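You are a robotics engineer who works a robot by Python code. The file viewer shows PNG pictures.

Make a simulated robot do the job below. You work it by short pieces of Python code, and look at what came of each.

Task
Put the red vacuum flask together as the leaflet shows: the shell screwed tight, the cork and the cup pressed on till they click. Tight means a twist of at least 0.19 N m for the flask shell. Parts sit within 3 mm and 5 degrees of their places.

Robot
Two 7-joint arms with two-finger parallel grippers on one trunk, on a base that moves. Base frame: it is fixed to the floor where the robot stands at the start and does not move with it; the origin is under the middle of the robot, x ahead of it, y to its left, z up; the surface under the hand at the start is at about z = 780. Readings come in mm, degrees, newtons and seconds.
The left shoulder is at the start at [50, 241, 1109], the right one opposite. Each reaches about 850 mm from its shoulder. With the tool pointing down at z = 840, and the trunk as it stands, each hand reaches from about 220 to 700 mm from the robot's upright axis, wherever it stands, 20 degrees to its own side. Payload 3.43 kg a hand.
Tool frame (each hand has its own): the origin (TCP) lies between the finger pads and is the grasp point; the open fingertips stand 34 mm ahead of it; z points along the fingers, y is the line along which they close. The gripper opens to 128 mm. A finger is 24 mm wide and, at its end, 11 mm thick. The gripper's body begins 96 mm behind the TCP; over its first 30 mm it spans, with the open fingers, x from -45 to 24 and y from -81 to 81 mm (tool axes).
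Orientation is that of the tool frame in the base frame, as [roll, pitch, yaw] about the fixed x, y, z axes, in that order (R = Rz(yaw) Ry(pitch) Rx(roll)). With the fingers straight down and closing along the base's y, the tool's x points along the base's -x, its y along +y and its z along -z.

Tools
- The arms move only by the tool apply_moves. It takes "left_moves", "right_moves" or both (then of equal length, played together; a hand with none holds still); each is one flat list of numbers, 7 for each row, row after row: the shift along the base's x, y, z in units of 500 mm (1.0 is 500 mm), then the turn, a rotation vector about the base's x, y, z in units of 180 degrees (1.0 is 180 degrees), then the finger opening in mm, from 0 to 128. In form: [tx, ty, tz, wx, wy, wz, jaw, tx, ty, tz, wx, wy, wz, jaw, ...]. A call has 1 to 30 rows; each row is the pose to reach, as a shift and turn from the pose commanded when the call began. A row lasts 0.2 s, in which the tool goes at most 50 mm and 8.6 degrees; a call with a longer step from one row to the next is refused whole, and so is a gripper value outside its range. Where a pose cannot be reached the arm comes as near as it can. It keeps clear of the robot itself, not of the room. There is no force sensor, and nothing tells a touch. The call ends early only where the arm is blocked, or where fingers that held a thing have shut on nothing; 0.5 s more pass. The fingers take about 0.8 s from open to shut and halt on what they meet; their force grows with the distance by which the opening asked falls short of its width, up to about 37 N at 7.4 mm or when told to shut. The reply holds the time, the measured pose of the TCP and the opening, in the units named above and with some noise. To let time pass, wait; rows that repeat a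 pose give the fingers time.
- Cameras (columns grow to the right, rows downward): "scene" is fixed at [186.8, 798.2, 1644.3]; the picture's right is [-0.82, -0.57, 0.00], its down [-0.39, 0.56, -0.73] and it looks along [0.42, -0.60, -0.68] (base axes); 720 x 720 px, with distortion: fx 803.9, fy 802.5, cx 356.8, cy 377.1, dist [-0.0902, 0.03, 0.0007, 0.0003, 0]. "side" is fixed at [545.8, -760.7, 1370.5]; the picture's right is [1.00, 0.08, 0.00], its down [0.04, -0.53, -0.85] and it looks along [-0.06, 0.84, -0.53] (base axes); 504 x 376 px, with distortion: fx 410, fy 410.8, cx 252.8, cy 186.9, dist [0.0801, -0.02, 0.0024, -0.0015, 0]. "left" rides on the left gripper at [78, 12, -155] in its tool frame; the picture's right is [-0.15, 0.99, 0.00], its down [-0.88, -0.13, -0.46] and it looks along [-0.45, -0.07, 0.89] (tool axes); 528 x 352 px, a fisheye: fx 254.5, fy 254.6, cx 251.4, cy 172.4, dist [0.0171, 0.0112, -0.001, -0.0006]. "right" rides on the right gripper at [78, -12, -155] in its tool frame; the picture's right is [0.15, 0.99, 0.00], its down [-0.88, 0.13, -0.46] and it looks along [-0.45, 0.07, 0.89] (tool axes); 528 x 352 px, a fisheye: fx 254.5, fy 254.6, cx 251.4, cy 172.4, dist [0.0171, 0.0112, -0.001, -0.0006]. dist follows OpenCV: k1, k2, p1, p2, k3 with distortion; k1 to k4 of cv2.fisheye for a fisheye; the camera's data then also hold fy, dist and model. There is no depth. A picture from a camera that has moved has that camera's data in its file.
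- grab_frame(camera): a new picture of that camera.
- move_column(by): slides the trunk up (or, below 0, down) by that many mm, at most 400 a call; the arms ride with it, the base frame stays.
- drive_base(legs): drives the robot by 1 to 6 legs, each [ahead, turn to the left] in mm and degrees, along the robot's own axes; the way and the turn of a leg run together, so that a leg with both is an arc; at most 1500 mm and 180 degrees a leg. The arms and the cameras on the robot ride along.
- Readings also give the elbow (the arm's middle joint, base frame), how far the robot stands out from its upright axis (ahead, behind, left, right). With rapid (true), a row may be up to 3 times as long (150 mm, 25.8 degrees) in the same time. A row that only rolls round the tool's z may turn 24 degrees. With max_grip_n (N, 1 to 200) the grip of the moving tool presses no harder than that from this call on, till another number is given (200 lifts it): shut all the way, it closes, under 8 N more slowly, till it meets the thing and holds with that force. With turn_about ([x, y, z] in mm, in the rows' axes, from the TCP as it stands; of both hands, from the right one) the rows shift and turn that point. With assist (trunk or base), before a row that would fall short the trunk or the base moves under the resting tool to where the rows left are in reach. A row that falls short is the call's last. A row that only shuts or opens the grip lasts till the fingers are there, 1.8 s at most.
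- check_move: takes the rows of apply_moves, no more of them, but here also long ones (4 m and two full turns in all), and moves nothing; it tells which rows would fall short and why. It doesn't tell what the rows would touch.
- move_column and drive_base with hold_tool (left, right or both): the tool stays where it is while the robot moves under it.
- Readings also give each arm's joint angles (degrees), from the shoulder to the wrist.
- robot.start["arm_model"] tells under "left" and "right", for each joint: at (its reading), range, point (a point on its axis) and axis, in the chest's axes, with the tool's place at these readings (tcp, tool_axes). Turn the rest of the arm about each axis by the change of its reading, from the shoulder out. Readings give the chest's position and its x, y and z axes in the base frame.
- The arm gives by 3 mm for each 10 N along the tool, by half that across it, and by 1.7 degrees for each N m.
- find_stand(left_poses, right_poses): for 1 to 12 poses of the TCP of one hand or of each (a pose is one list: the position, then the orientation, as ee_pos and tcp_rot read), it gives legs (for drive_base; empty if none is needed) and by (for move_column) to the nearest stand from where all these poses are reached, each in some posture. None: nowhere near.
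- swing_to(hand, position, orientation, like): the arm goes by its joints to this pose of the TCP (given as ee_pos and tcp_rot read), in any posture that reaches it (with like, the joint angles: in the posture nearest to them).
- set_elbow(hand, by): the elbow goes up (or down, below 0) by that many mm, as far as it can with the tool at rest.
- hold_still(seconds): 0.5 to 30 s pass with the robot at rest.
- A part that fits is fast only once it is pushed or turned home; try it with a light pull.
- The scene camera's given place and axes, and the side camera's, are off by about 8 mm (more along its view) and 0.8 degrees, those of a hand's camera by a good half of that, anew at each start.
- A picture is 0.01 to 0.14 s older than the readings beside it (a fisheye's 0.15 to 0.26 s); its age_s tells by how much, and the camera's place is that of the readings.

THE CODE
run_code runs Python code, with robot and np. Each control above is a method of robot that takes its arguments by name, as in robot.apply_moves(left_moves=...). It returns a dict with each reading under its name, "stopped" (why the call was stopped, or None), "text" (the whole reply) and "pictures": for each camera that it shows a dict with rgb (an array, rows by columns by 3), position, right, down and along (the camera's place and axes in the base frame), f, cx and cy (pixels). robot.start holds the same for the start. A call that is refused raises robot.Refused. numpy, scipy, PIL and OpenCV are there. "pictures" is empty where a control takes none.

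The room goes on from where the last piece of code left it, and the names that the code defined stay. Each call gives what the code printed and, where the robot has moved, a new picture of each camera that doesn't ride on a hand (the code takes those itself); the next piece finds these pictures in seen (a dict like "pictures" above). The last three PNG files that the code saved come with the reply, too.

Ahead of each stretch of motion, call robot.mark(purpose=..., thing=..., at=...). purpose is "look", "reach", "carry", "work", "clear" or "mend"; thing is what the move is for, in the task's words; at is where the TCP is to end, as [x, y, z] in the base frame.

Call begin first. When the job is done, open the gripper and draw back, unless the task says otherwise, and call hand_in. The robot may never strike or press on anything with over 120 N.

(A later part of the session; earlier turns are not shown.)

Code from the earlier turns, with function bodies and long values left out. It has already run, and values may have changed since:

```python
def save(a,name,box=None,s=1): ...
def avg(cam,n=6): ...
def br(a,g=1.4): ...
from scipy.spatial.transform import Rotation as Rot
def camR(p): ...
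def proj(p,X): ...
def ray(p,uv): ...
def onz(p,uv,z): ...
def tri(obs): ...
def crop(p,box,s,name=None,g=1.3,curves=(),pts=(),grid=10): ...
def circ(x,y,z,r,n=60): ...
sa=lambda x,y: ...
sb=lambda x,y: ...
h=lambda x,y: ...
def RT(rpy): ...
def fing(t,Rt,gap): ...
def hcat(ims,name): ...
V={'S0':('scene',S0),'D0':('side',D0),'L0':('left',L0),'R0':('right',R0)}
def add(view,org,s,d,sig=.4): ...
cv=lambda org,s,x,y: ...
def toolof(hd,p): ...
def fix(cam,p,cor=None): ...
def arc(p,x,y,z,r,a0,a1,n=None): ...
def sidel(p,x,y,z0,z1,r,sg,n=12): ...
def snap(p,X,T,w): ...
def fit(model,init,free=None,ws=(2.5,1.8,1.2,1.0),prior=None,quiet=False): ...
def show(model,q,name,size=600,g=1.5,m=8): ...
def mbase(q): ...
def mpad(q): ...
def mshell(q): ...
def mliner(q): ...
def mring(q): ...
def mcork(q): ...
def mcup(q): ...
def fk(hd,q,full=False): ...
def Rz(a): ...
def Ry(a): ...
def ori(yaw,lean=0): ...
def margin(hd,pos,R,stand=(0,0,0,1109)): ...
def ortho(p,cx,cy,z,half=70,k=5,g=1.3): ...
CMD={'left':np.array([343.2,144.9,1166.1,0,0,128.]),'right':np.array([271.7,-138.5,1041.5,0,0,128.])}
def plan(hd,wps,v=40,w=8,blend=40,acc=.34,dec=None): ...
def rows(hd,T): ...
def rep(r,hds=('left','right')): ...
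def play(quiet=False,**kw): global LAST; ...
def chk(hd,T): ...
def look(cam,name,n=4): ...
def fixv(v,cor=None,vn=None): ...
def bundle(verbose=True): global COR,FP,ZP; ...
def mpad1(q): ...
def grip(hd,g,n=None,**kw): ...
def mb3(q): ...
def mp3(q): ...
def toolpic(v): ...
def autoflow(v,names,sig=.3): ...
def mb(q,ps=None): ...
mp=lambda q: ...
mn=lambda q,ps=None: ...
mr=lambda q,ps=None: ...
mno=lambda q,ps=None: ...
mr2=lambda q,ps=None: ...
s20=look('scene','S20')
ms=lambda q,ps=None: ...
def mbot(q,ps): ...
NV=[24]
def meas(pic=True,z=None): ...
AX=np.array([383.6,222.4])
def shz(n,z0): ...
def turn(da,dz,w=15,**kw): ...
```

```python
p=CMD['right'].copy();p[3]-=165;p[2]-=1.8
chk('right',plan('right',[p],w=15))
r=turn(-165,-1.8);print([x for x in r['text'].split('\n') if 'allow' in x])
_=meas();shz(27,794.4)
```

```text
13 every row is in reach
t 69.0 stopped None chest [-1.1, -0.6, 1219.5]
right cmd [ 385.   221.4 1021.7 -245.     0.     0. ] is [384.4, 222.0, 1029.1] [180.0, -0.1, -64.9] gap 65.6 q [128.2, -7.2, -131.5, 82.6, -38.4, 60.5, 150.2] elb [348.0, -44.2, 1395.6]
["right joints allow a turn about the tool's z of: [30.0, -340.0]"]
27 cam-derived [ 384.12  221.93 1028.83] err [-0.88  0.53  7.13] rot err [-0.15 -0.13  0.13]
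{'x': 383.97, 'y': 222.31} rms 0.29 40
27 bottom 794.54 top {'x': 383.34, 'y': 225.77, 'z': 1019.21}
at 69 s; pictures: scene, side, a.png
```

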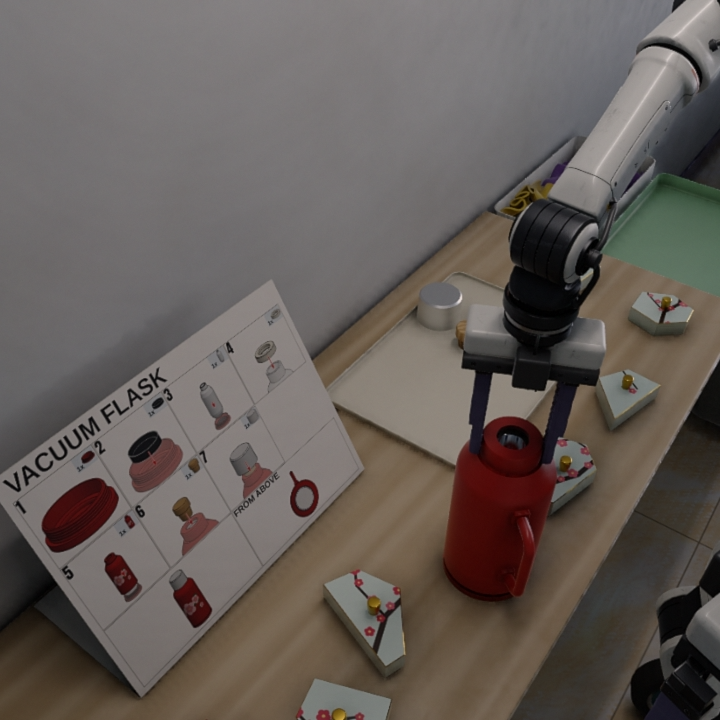

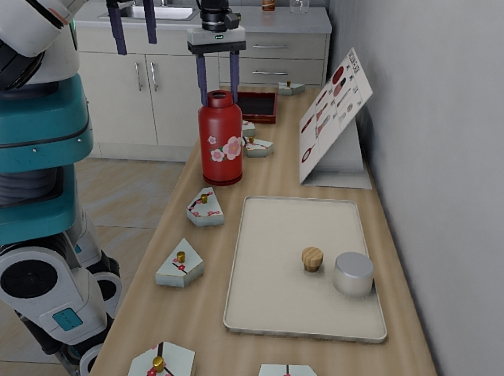

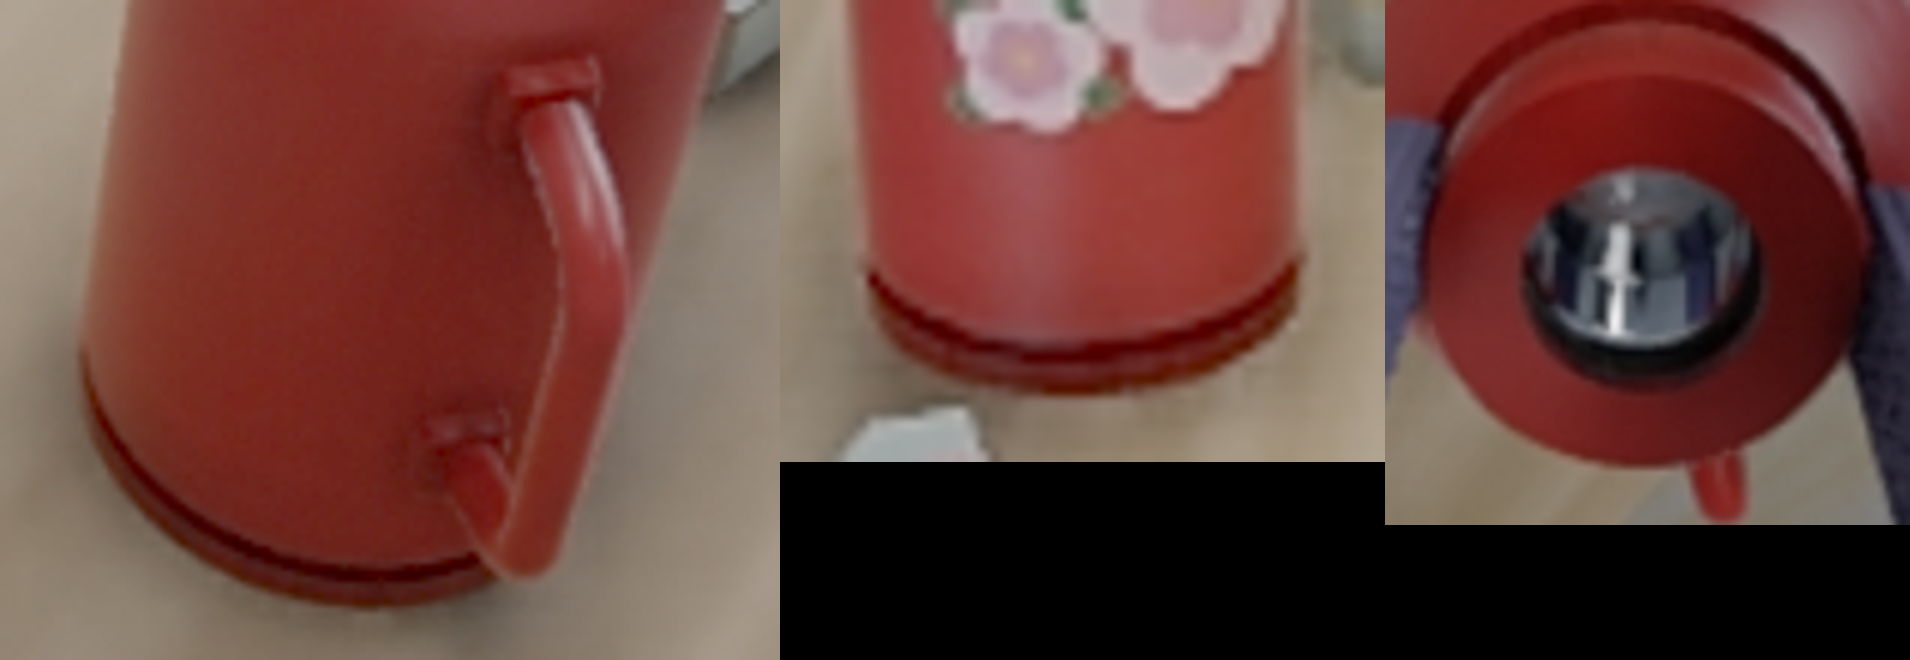

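```python
def regrip(zfree,yaw):
    c=CMD['right'].copy();a=c.copy();a[2]=zfree-1.5;b=a.copy();b[5]=80
    play(right=[a,b],quiet=True)
    e=b.copy();e[2]=zfree;e[3]=yaw;m=e.copy();m[3]=b[3]+20
    T=plan('right',[m,e],w=22,acc=.34,dec=.34,blend=0);t=chk('right',T)
    assert 'every row' in t
    play(right=T)
    return grip('right',0)
r=regrip(1029,78);print([x for x in r['text'].split('\n') if 'allow' in x])
_=meas();shz(28,794.4)
```

```text
17 every row is in reach
t 73.6 stopped None chest [0.6, 0.8, 1217.5]
right cmd [ 385.   221.4 1029.    78.     0.    80. ] is [384.1, 221.4, 1030.2] [179.9, -0.1, -101.8] gap 79.6 q [101.0, 5.3, -95.2, 82.8, -78.5, 87.2, -156.3] elb [431.3, -76.7, 1275.7]
t 74.7 stopped None chest [0.6, 0.8, 1217.2]
right cmd [ 385.   221.4 1029.    78.     0.     0. ] is [383.9, 221.5, 1030.2] [180.0, 0.0, -101.8] gap 64.5 q [101.9, 5.2, -96.3, 83.0, -77.6, 86.3, -156.4] elb [426.1, -77.6, 1279.2]
["right joints allow a turn about the tool's z of: [350.0, -10.0]"]
28 cam-derived [ 384.29  221.55 1030.69] err [-0.71  0.15  1.69] rot err [-0.01  0.08  0.23]
{'x': 384.18, 'y': 222.28} rms 0.28 40
28 bottom 794.67 top {'x': 383.45, 'y': 225.45, 'z': 1019.25}
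at 75 s; pictures: scene, side, a.png
```

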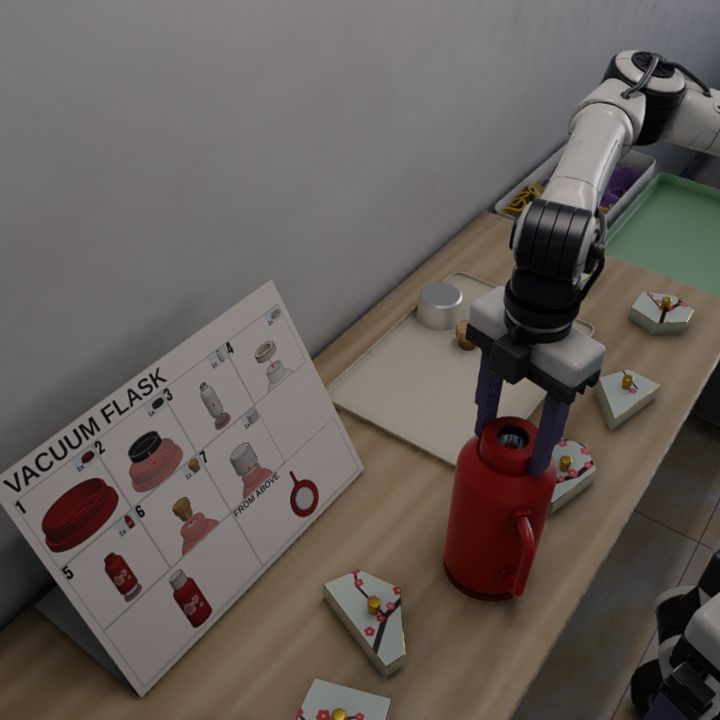

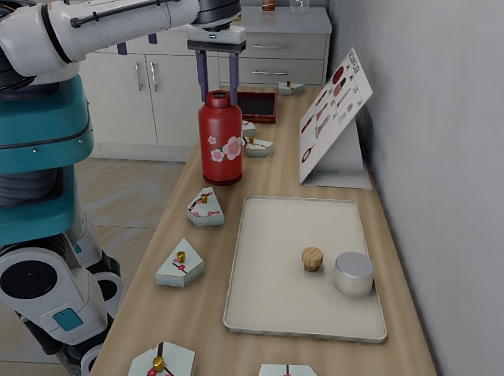

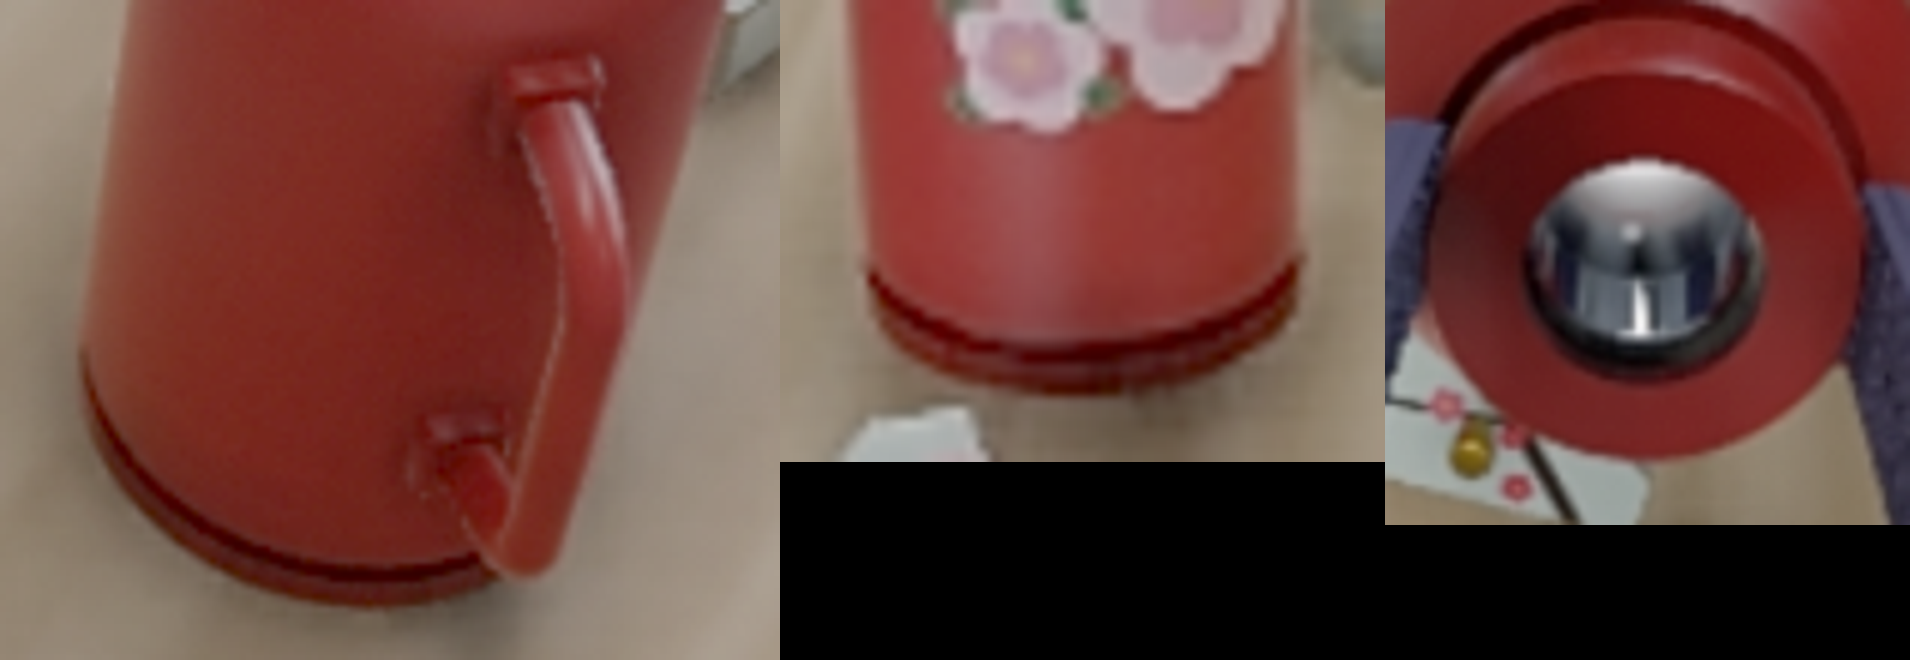

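```python
T=plan('right',[[385,221.4,1026,70,0,0],[385,221.4,1022.4,-255,0,0]],w=16,v=2,acc=.4,dec=.25,blend=0)
t=chk('right',T);assert 'every row' in t
r=play(right=T);print([x for x in r['text'].split('\n') if 'allow' in x])
_=meas();shz(29,791)
```

```text
25 every row is in reach
t 80.1 stopped None chest [-1.2, -0.2, 1220.1]
right cmd [ 385.   221.4 1022.4 -255.     0.     0. ] is [384.5, 221.9, 1025.6] [180.0, 0.0, -75.1] gap 64.5 q [127.9, -6.9, -131.3, 82.9, -38.8, 60.2, 160.5] elb [350.9, -45.9, 1395.9]
["right joints allow a turn about the tool's z of: [20.0, -350.0]"]
29 cam-derived [ 382.8   220.9  1027.77] err [-2.2  -0.5   5.37] rot err [-0.05  0.06 -0.07]
{'x': 384.08, 'y': 222.23} rms 0.24 44
29 bottom 791.68 top {'x': 383.17, 'y': 225.98, 'z': 1015.84}
at 80 s; pictures: scene, side, a.png
```

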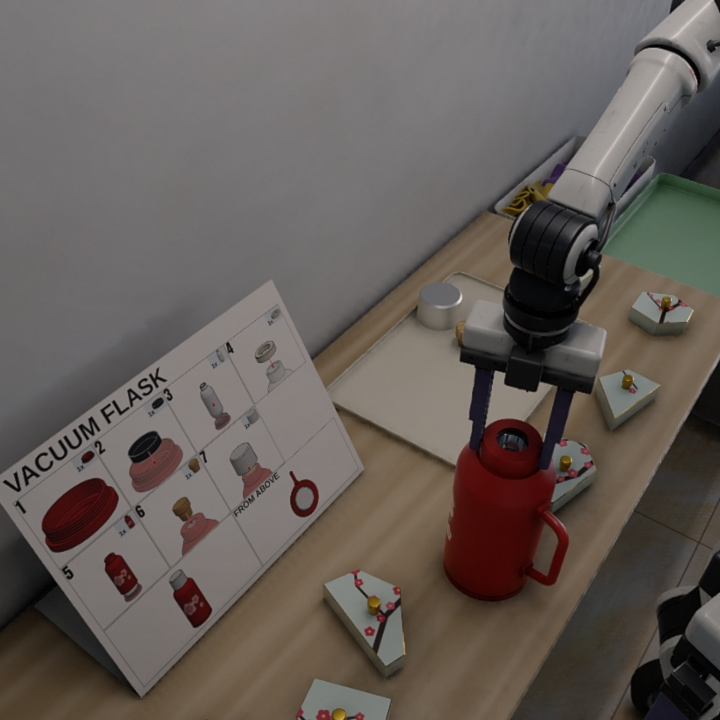

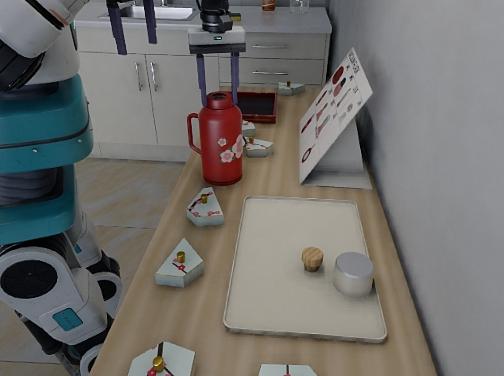

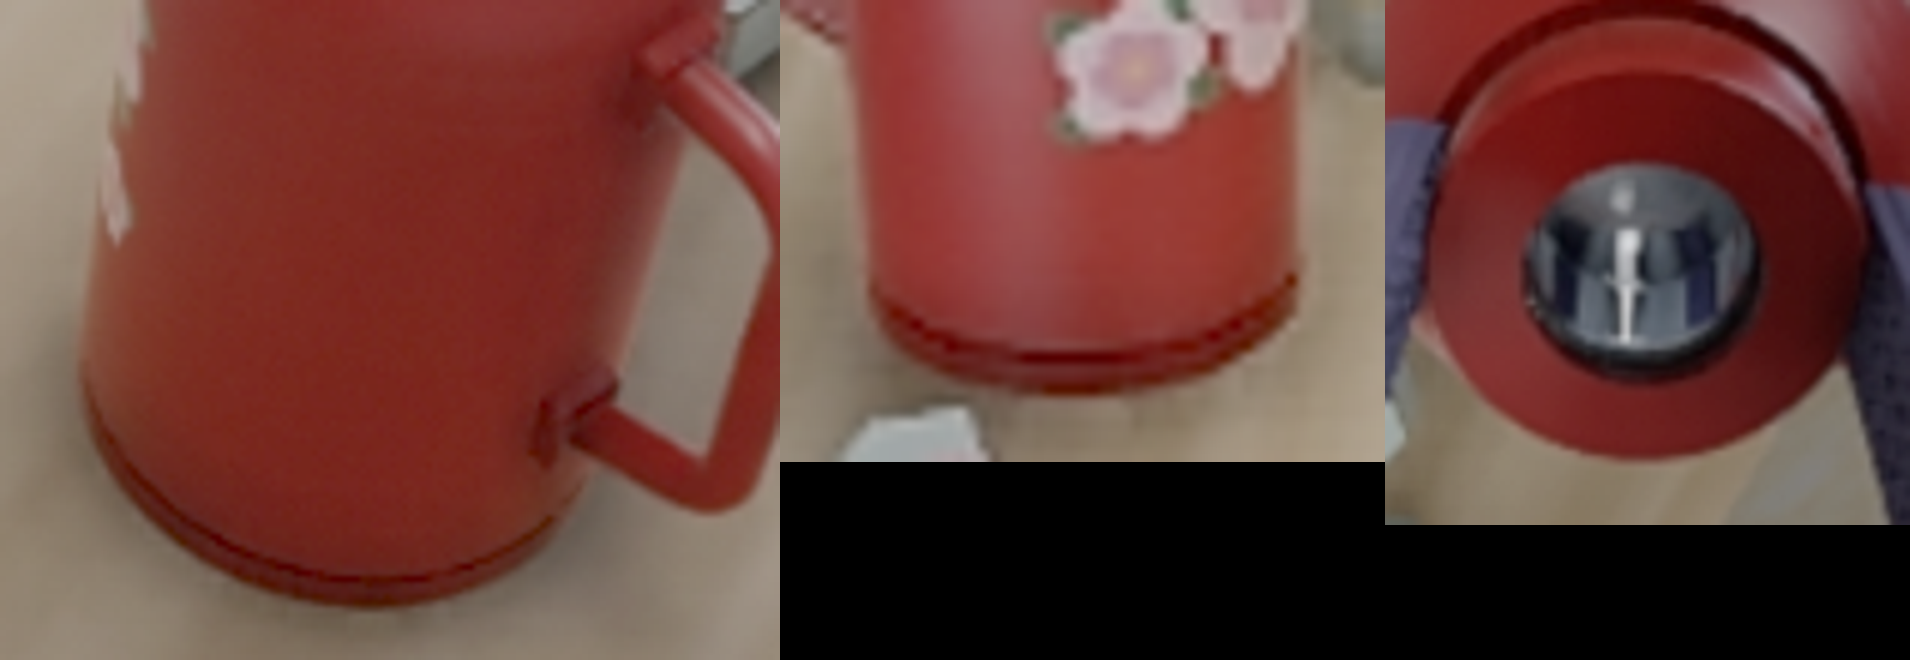

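```python
r=regrip(1026,0)
_=meas(False)
T=plan('right',[[385,221.4,1022.5,-6,0,0],[385,221.4,1021.6,-75,0,0]],w=12,v=2,acc=.4,dec=.25,blend=0)
r=play(right=T)
_=meas();shz(31,790.6)
```

```text
14 every row is in reach
t 84.2 stopped None chest [0.1, -0.7, 1217.8]
right cmd [ 385.   221.4 1026.     0.     0.    80. ] is [384.7, 222.1, 1025.3] [179.9, 0.1, -179.6] gap 79.8 q [105.0, 4.6, -100.8, 83.2, -74.0, 82.5, -79.2] elb [420.6, -73.7, 1295.6]
t 85.5 stopped None chest [-0.1, -0.6, 1217.8]
right cmd [ 385.   221.4 1026.     0.     0.     0. ] is [384.8, 222.4, 1025.4] [-180.0, 0.3, -179.8] gap 65.3 q [105.1, 4.5, -100.9, 83.1, -74.0, 82.6, -78.9] elb [421.1, -71.1, 1295.3]
30 cam-derived [ 383.47  222.11 1026.97] err [-1.53  0.71  0.97] rot err [ 0.11 -0.11  0.08]
{'x': 384.1, 'y': 222.27} rms 0.25 42
t 87.9 stopped None chest [-0.4, -0.6, 1218.2]
right cmd [ 385.   221.4 1021.6  -75.     0.     0. ] is [384.9, 222.5, 1024.8] [179.9, 0.1, 105.7] gap 65.3 q [109.7, 3.2, -107.1, 82.7, -68.0, 77.8, -6.4] elb [412.2, -69.2, 1317.4]
31 cam-derived [ 385.16  222.72 1026.94] err [0.16 1.32 5.34] rot err [ 0.01 -0.1   0.67]
{'x': 384.06, 'y': 222.29} rms 0.25 43
31 bottom 791.49 top {'x': 383.43, 'y': 224.14, 'z': 1013.68}
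at 88 s; pictures: scene, side, a.png
```

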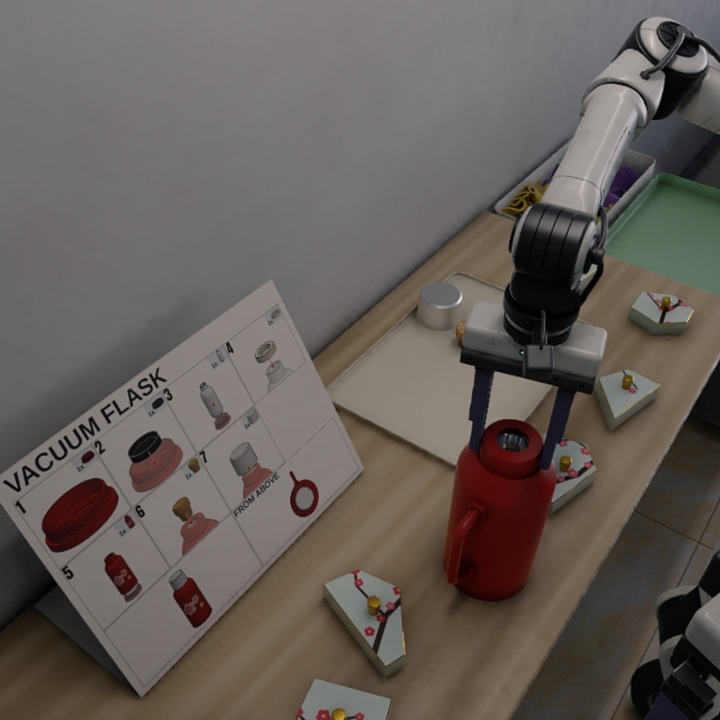

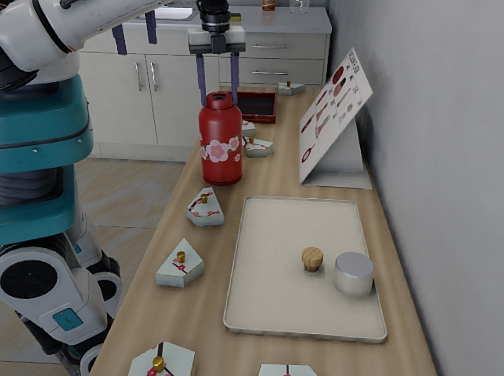

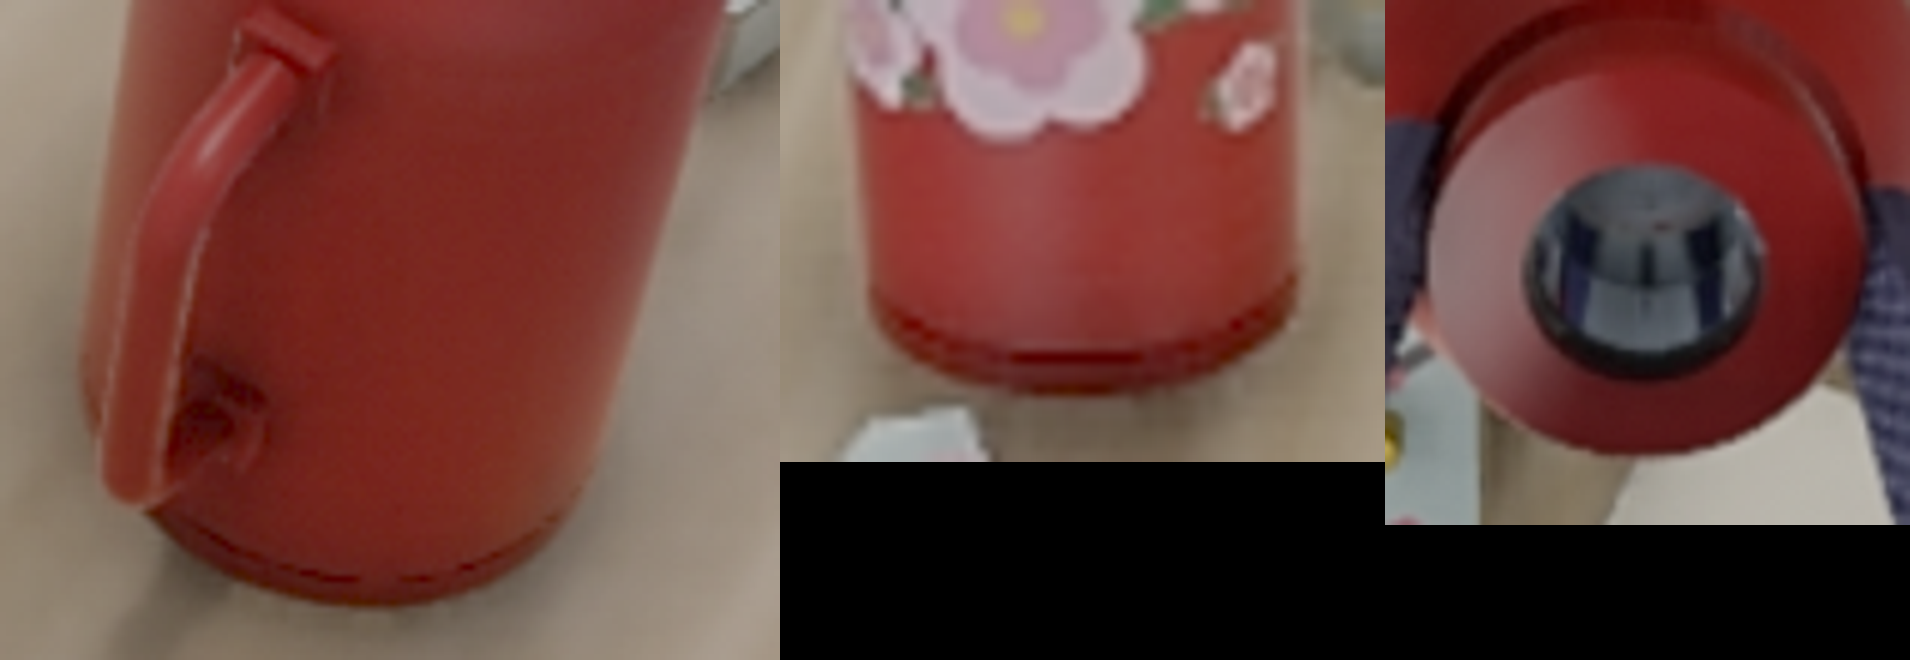

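```python
r=play(right=[[385,221.6,1020,-76,0,0],[385,221.6,1019.3,-79,0,0],[385,221.6,1019.3,-82,0,0],[385,221.6,1019.3,-85,0,0],[385,221.6,1019.3,-87,0,0]])
_=meas();shz(32,790.6)
```

```text
t 89.2 stopped None chest [-0.6, -0.7, 1218.3]
right cmd [ 385.   221.6 1019.3  -87.     0.     0. ] is [383.6, 222.5, 1026.4] [179.9, 0.0, 93.7] gap 65.3 q [110.5, 2.8, -108.0, 82.6, -66.9, 77.0, 5.4] elb [411.3, -71.3, 1323.6]
32 cam-derived [ 383.43  221.49 1027.87] err [-1.57 -0.11  8.57] rot err [-0.04 -0.07  0.59]
{'x': 383.29, 'y': 222.56} rms 0.26 43
32 bottom 791.28 top {'x': 382.44, 'y': 224.91, 'z': 1014.01}
at 89 s; pictures: scene, side, a.png
```

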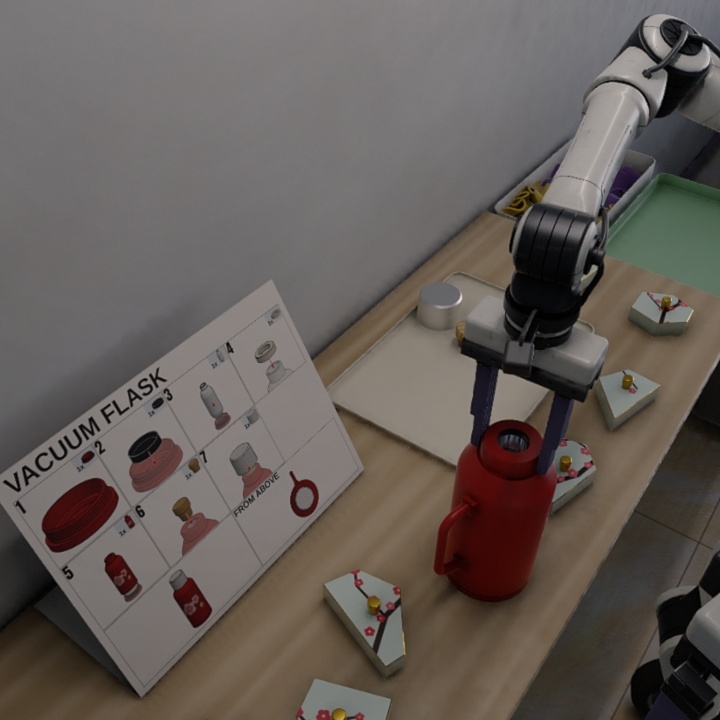

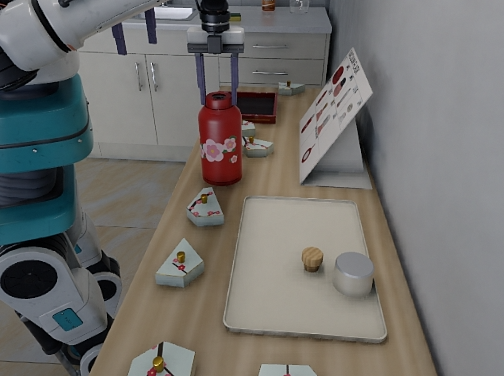

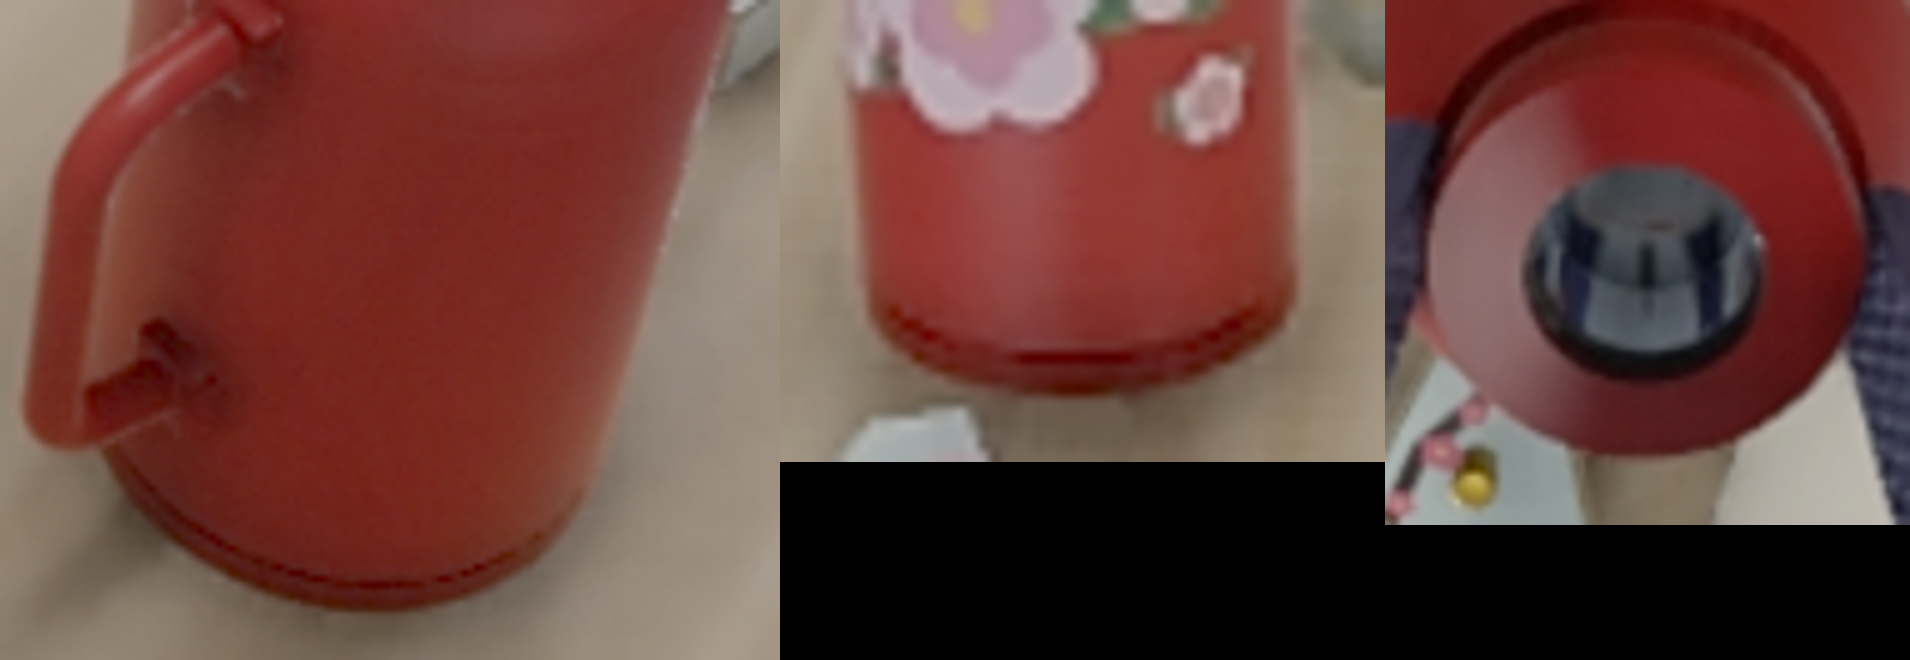

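```python
robot.mark(purpose='clear',thing='flask shell',at=[385,222,1085])
r=play(right=[[385,221.6,1024.5,-87,0,0],[385,221.6,1025.5,-87,0,80],[385,221.6,1025.5,-87,0,80]])
rr,ss,dd=meas();
s22=fixv('S22');d22=fixv('D22');r11=fixv('R11');r12=fixv('R12')
def mcork(q):
    x,y=q['x'],q['y'];o=[]
    o+=[(d22,arc(d22,x,y,q['zt'],q['r'],90,270)),(d22,arc(d22,x,y,q['zh'],q['r'],-60,60)),(d22,arc(d22,x,y,782,q['rb'],-70,70)),(s20,arc(s20,x,y,q['zt'],q['r'],-50,230)),(s20,arc(s20,x,y,q['zh'],q['r'],-50,70)),(s20,arc(s20,x,y,782,q['rb'],-70,70)),(r12,arc(r12,x,y,q['zt'],q['r'],70,290)),(r11,arc(r11,x,y,q['zt'],q['r'],120,290))]
    return o
qc=fit(mcork,dict(x=617.3,y=-131.5,zt=820,r=20.5,zh=803.5,rb=14))
show(mcork,qc,'b.png',450)
r16=fixv('R16');s23=fixv('S23')
def mcup(q):
    x,y=q['x'],q['y'];o=[]
    o+=[(d22,arc(d22,x,y,q['zt'],q['rt'],100,260)),(d22,arc(d22,x,y,q['zt'],q['rt'],-60,60)),(s23,arc(s23,x,y,q['zt'],q['rt'],0,352)),(s23,arc(s23,x,y,782,q['r'],-80,60)),(r16,arc(r16,x,y,q['zt'],q['rt'],0,140))]
    return o
qu=fit(mcup,dict(x=694,y=-167,zt=833,rt=33.2,r=36.5),ws=(3,2,1.5,1))
show(mcup,qu,'c.png',550,g=1)
```

```text
t 90.2 stopped None chest [0.1, -0.3, 1218.2]
right cmd [ 385.   221.6 1025.5  -87.     0.    80. ] is [383.7, 221.3, 1026.4] [179.9, 0.1, 93.0] gap 80.4 q [110.6, 3.1, -108.1, 83.0, -66.9, 77.0, 6.0] elb [411.7, -73.7, 1322.0]
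33 cam-derived [ 385.82  221.87 1027.3 ] err [0.82 0.27 1.8 ] rot err [ 0.02 -0.09  0.01]
{'x': 383.48, 'y': 222.62} rms 0.3 43
{'x': 618.28, 'y': -131.21, 'zt': 819.88, 'r': 21.09, 'zh': 804.63, 'rb': 13.75} rms 0.33 165
{'x': 694.91, 'y': -166.43, 'zt': 832.96, 'rt': 33.17, 'r': 36.89} rms 0.24 113
at 90 s; pictures: scene, side, a.png, b.png, c.png
```

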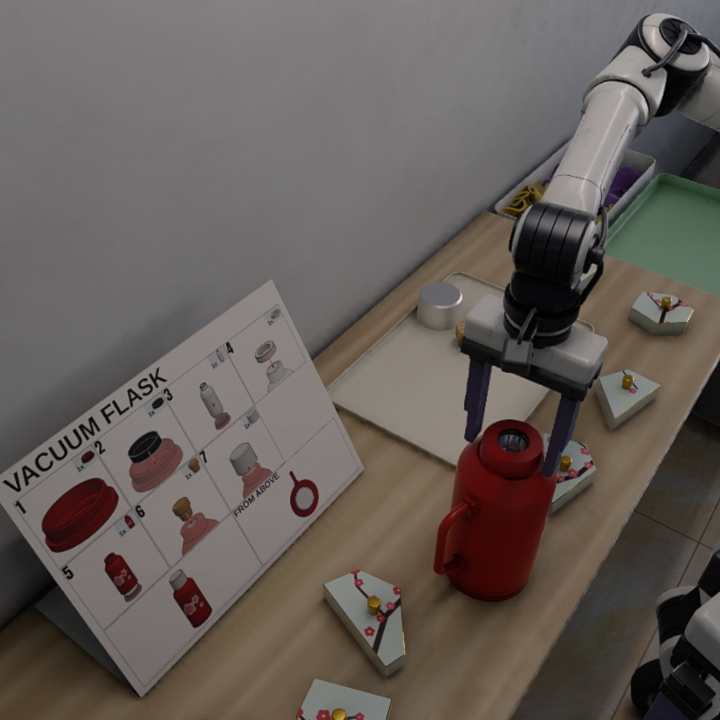

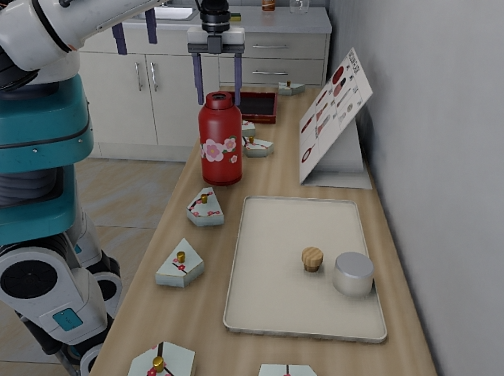

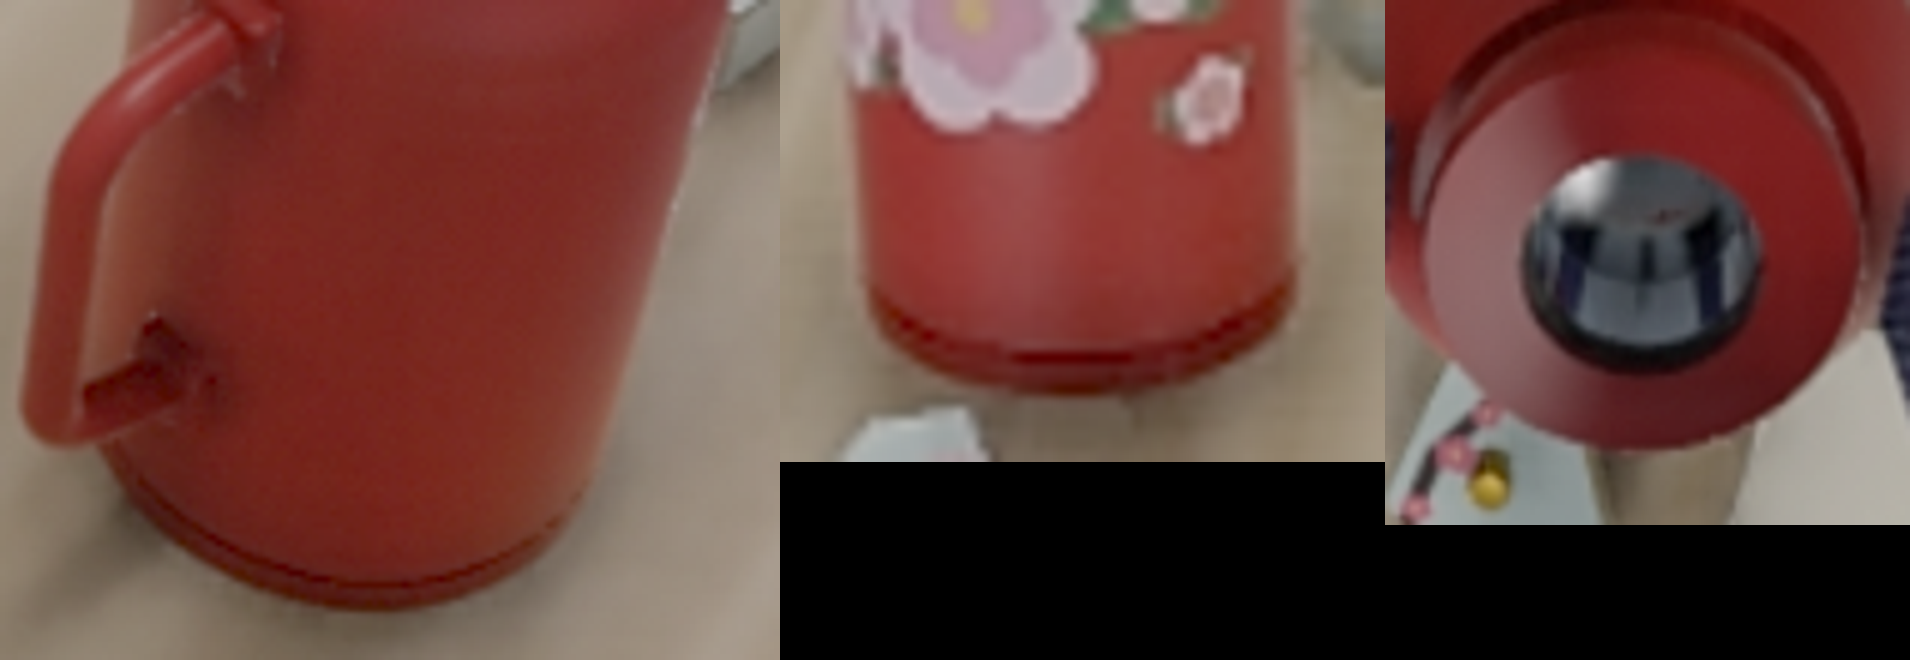

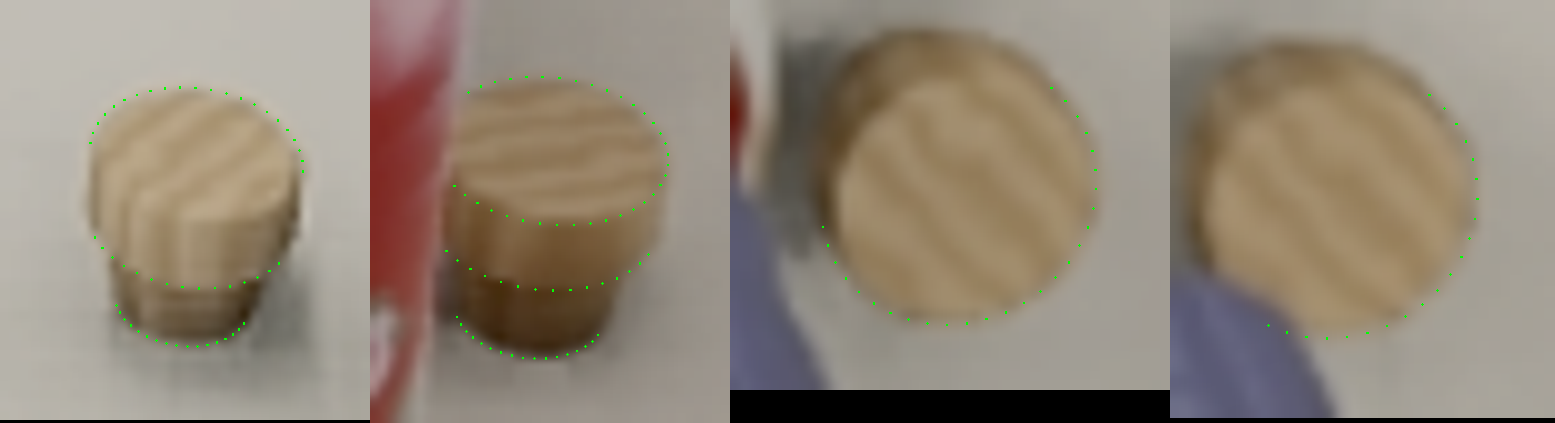

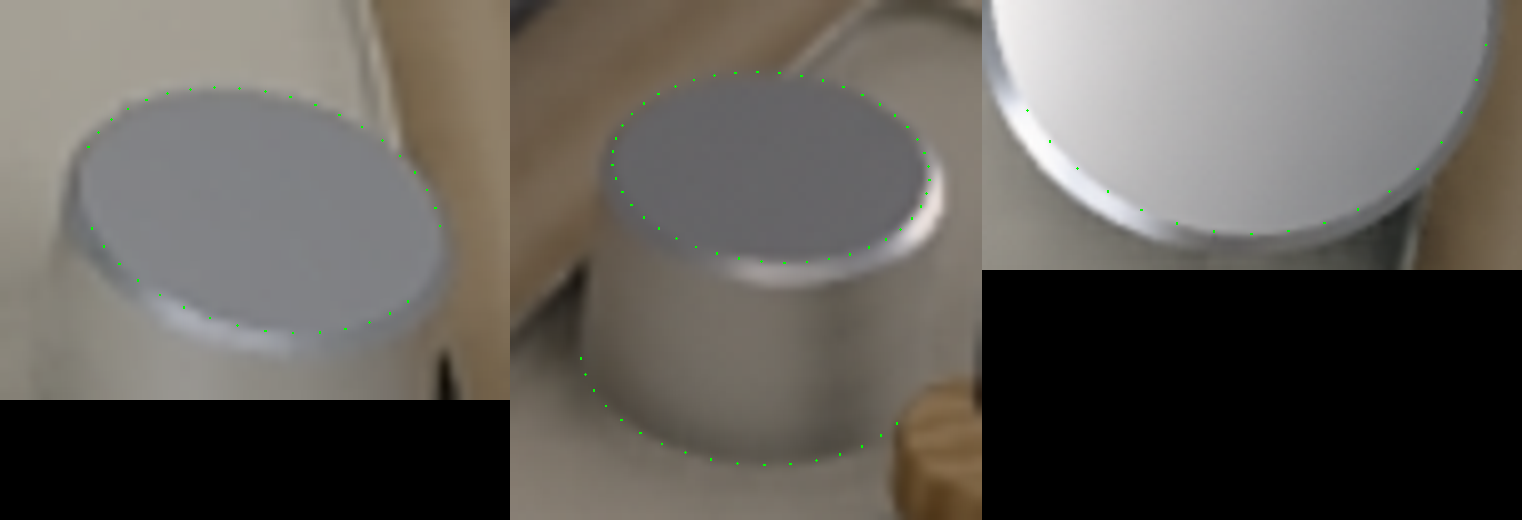

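```python
T=plan('right',[[385,221.6,1095,-87,0,80],[500,50,1085,-70,0,64],[618.2,-131.3,950,-50,0,60],[618.2,-131.3,875,-50,0,60]],v=42,blend=[35,90,50],dec=.25)
chk('right',T)
robot.mark(purpose='reach',thing='cork',at=[618,-131,842])
r=play(right=T)
r34=look('right','R34');s34=look('scene','S34');d34=look('side','D34');t34=toolof('right',V['R34'][1]);print(t34[0]);NV[0]=40
mc1=lambda q:[(r34,arc(r34,q['x'],q['y'],819.7,q['r'],80,280)),(r34,arc(r34,q['x'],q['y'],804.5,q['r'],-60,60))]
q1=fit(mc1,dict(x=618.2,y=-131.3,r=21.1))
mt=lambda q:[(p,arc(p,q['x'],q['y'],q['z'],17.6,-100,100)) for p in(s34,d34)]+[(p,arc(p,q['x'],q['y'],q['z'],31.3,140,220)) for p in(s34,d34)]+[(p,sidel(p,q['x'],q['y'],q['z']-14,q['z']-4,32.9,sg)) for p in(d34,) for sg in(-1,1)]
qt=fit(mt,dict(x=383.5,y=222.6,z=1011.5),ws=(1.5,1.2,1))
show(lambda q:mc1(q1)+mt(qt),None,'a.png',550)
```

```text
17 every row is in reach
t 94.0 stopped None chest [0.1, -0.3, 1218.0]
right cmd [ 618.2 -131.3  875.   -50.     0.    60. ] is [618.1, -130.9, 875.9] [180.0, 0.1, 130.2] gap 60.4 q [94.6, 54.3, -117.3, 82.0, -83.8, 67.1, -79.2] elb [425.5, -332.7, 1226.6]
[ 617.69845196 -131.38829926  877.09760485]
{'x': 619.33, 'y': -131.54, 'r': 20.94} rms 0.29 40
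{'x': 384.63, 'y': 220.14, 'z': 1008.89} rms 0.31 52
at 94 s; pictures: scene, side, a.png
```

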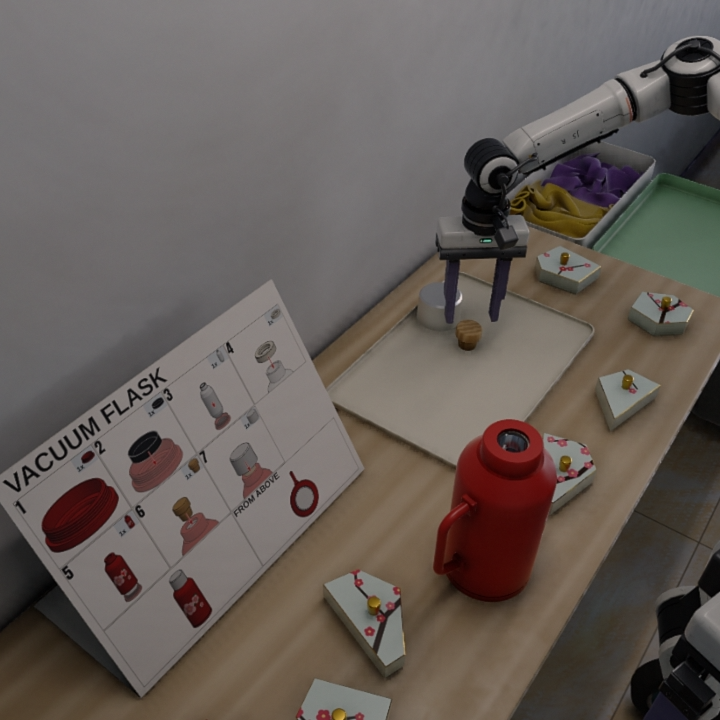

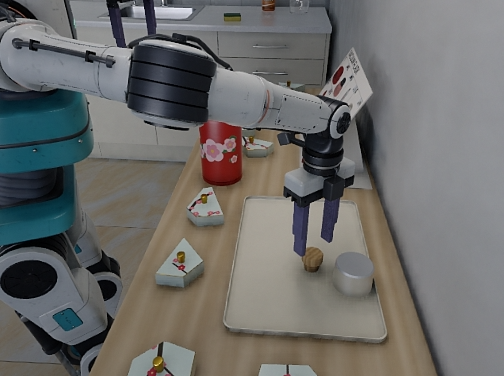

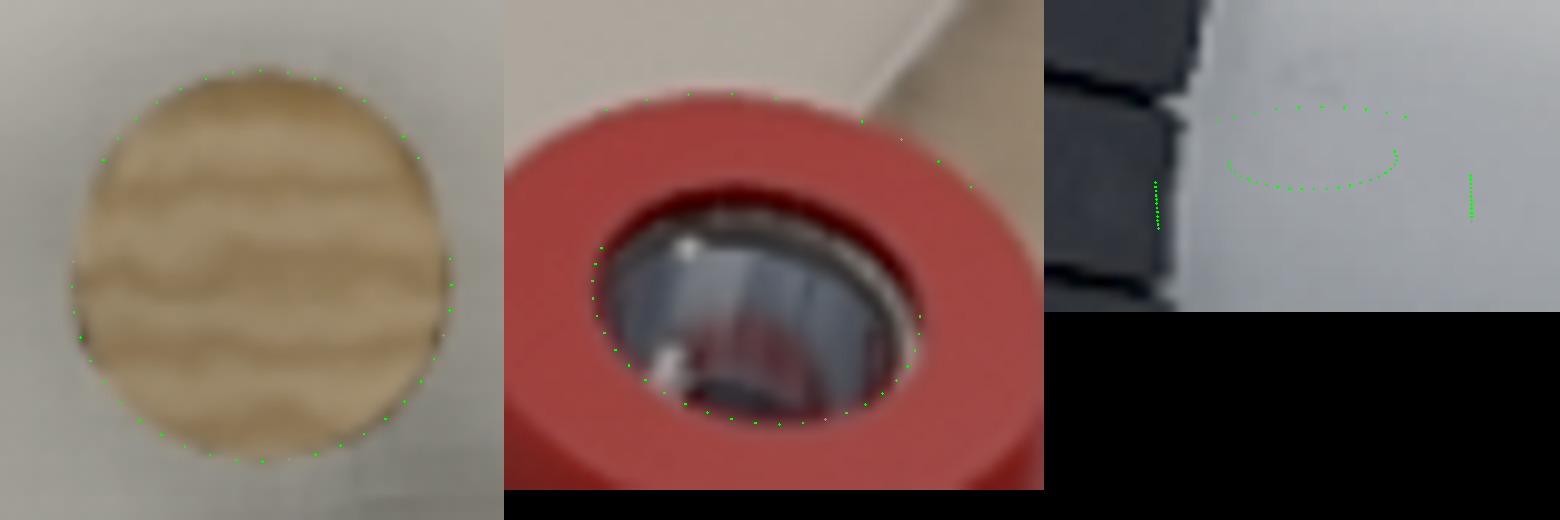

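```python
r=play(right=plan('right',[[619.3,-131.5,860,-50,0,54],[619.3,-131.5,840.5,-50,0,52]],v=15,blend=8,dec=.25))
r=grip('right',0)
r35=look('right','R35');t35=toolof('right',V['R35'][1]);print(t35[0]);PK=r
p=toolpic('R35');dz=(t35[0][2]+r['right_ee_pos'][2]+.8)/2
mch=lambda q,p:[(p,arc(p,q['x'],q['y'],819.7-dz,q['r'],110,250)),(p,arc(p,q['x'],q['y'],804.5-dz,q['r'],-60,60))]
qch=fit(lambda q:mch(q,p),dict(x=0,y=0,r=21.1))
assert 39<r['right_finger_gap']<45
T=plan('right',[[619.3,-131.5,950,-50,0,0],[510,40,1105,-52,0,0],[384.3,221.8,1105,-55,0,0],[384.3,221.8,1078,-55,0,0]],v=42,blend=[60,80,22],dec=.2)
t=chk('right',T);assert 'every row' in t
robot.mark(purpose='carry',thing='cork into the mouth',at=[384,222,1050])
r=play(right=T)
r36=look('right','R36');s36=look('scene','S36');d36=look('side','D36');t36=toolof('right',V['R36'][1]);print(t36[0])
def mck(q,ps):
    x,y,z=q['x'],q['y'],q['z'];o=[]
    for p in ps: o+=[(p,arc(p,x,y,z+37.8,21.1,135,225)),(p,arc(p,x,y,z+22.6,21.1,-45,45)),(p,arc(p,x,y,z,13.75,-80,80))]
    return o
qk=fit(lambda q:mck(q,[s36,d36]),dict(x=384,y=222.4,z=782+t36[0][2]-t35[0][2]))
a=fit(lambda q:[(r36,arc(r36,q['x'],q['y'],qk['z']+37.8,21,110,250)),(r36,arc(r36,q['x'],q['y'],qk['z']+22.6,21,-60,60))],dict(x=384,y=222.4))
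b=fit(lambda q:[(r36,arc(r36,q['x'],q['y'],1011.3,31.3,-70,70))],dict(x=384,y=222.4))
cs=[circ(383.8,222.4,1011.3,17.6),circ(383.8,222.4,1011.3,31.3),circ(qk['x'],qk['y'],qk['z'],13.75),circ(qk['x'],qk['y'],qk['z']+37.8,21.1)]
hcat([crop(r36,(190,90,320,210),5,grid=0,curves=cs),crop(s36,(475,385,560,480),7,grid=0,curves=cs),crop(d36,(195,65,245,115),12,grid=0,curves=cs)],'a.png')
```

```text
t 95.4 stopped None chest [0.1, -0.3, 1218.0]
right cmd [ 619.3 -131.5  840.5  -50.     0.    52. ] is [619.2, -130.7, 841.3] [179.9, 0.1, 130.2] gap 53.3 q [90.2, 52.6, -117.4, 79.2, -84.5, 63.2, -79.9] elb [433.7, -324.3, 1210.8]
t 96.7 stopped None chest [0.1, -0.3, 1218.0]
right cmd [ 619.3 -131.5  840.5  -50.     0.     0. ] is [619.3, -130.6, 841.2] [179.9, 0.1, 130.2] gap 40.1 q [90.2, 52.6, -117.4, 79.2, -84.5, 63.2, -79.9] elb [433.7, -324.3, 1210.8]
[ 619.60979864 -130.57431128  842.71296976]
{'x': -0.48, 'y': -0.1, 'r': 20.66} rms 0.29 33
18 every row is in reach
t 100.6 stopped None chest [0.9, 0.8, 1219.4]
right cmd [ 384.3  221.8 1078.   -55.     0.     0. ] is [383.5, 223.4, 1078.4] [-179.9, 0.2, 124.9] gap 40.1 q [113.7, 3.3, -103.1, 80.1, -64.4, 83.7, -27.4] elb [406.7, -74.3, 1339.9]
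[ 384.85524766  223.13924004 1080.06943217]
{'x': 382.82, 'y': 224.17, 'z': 1019.81} rms 0.4 83
{'x': 384.74, 'y': 223.73} rms 0.38 33
{'x': 383.17, 'y': 223.33} rms 0.41 13
at 101 s; pictures: scene, side, a.png
```

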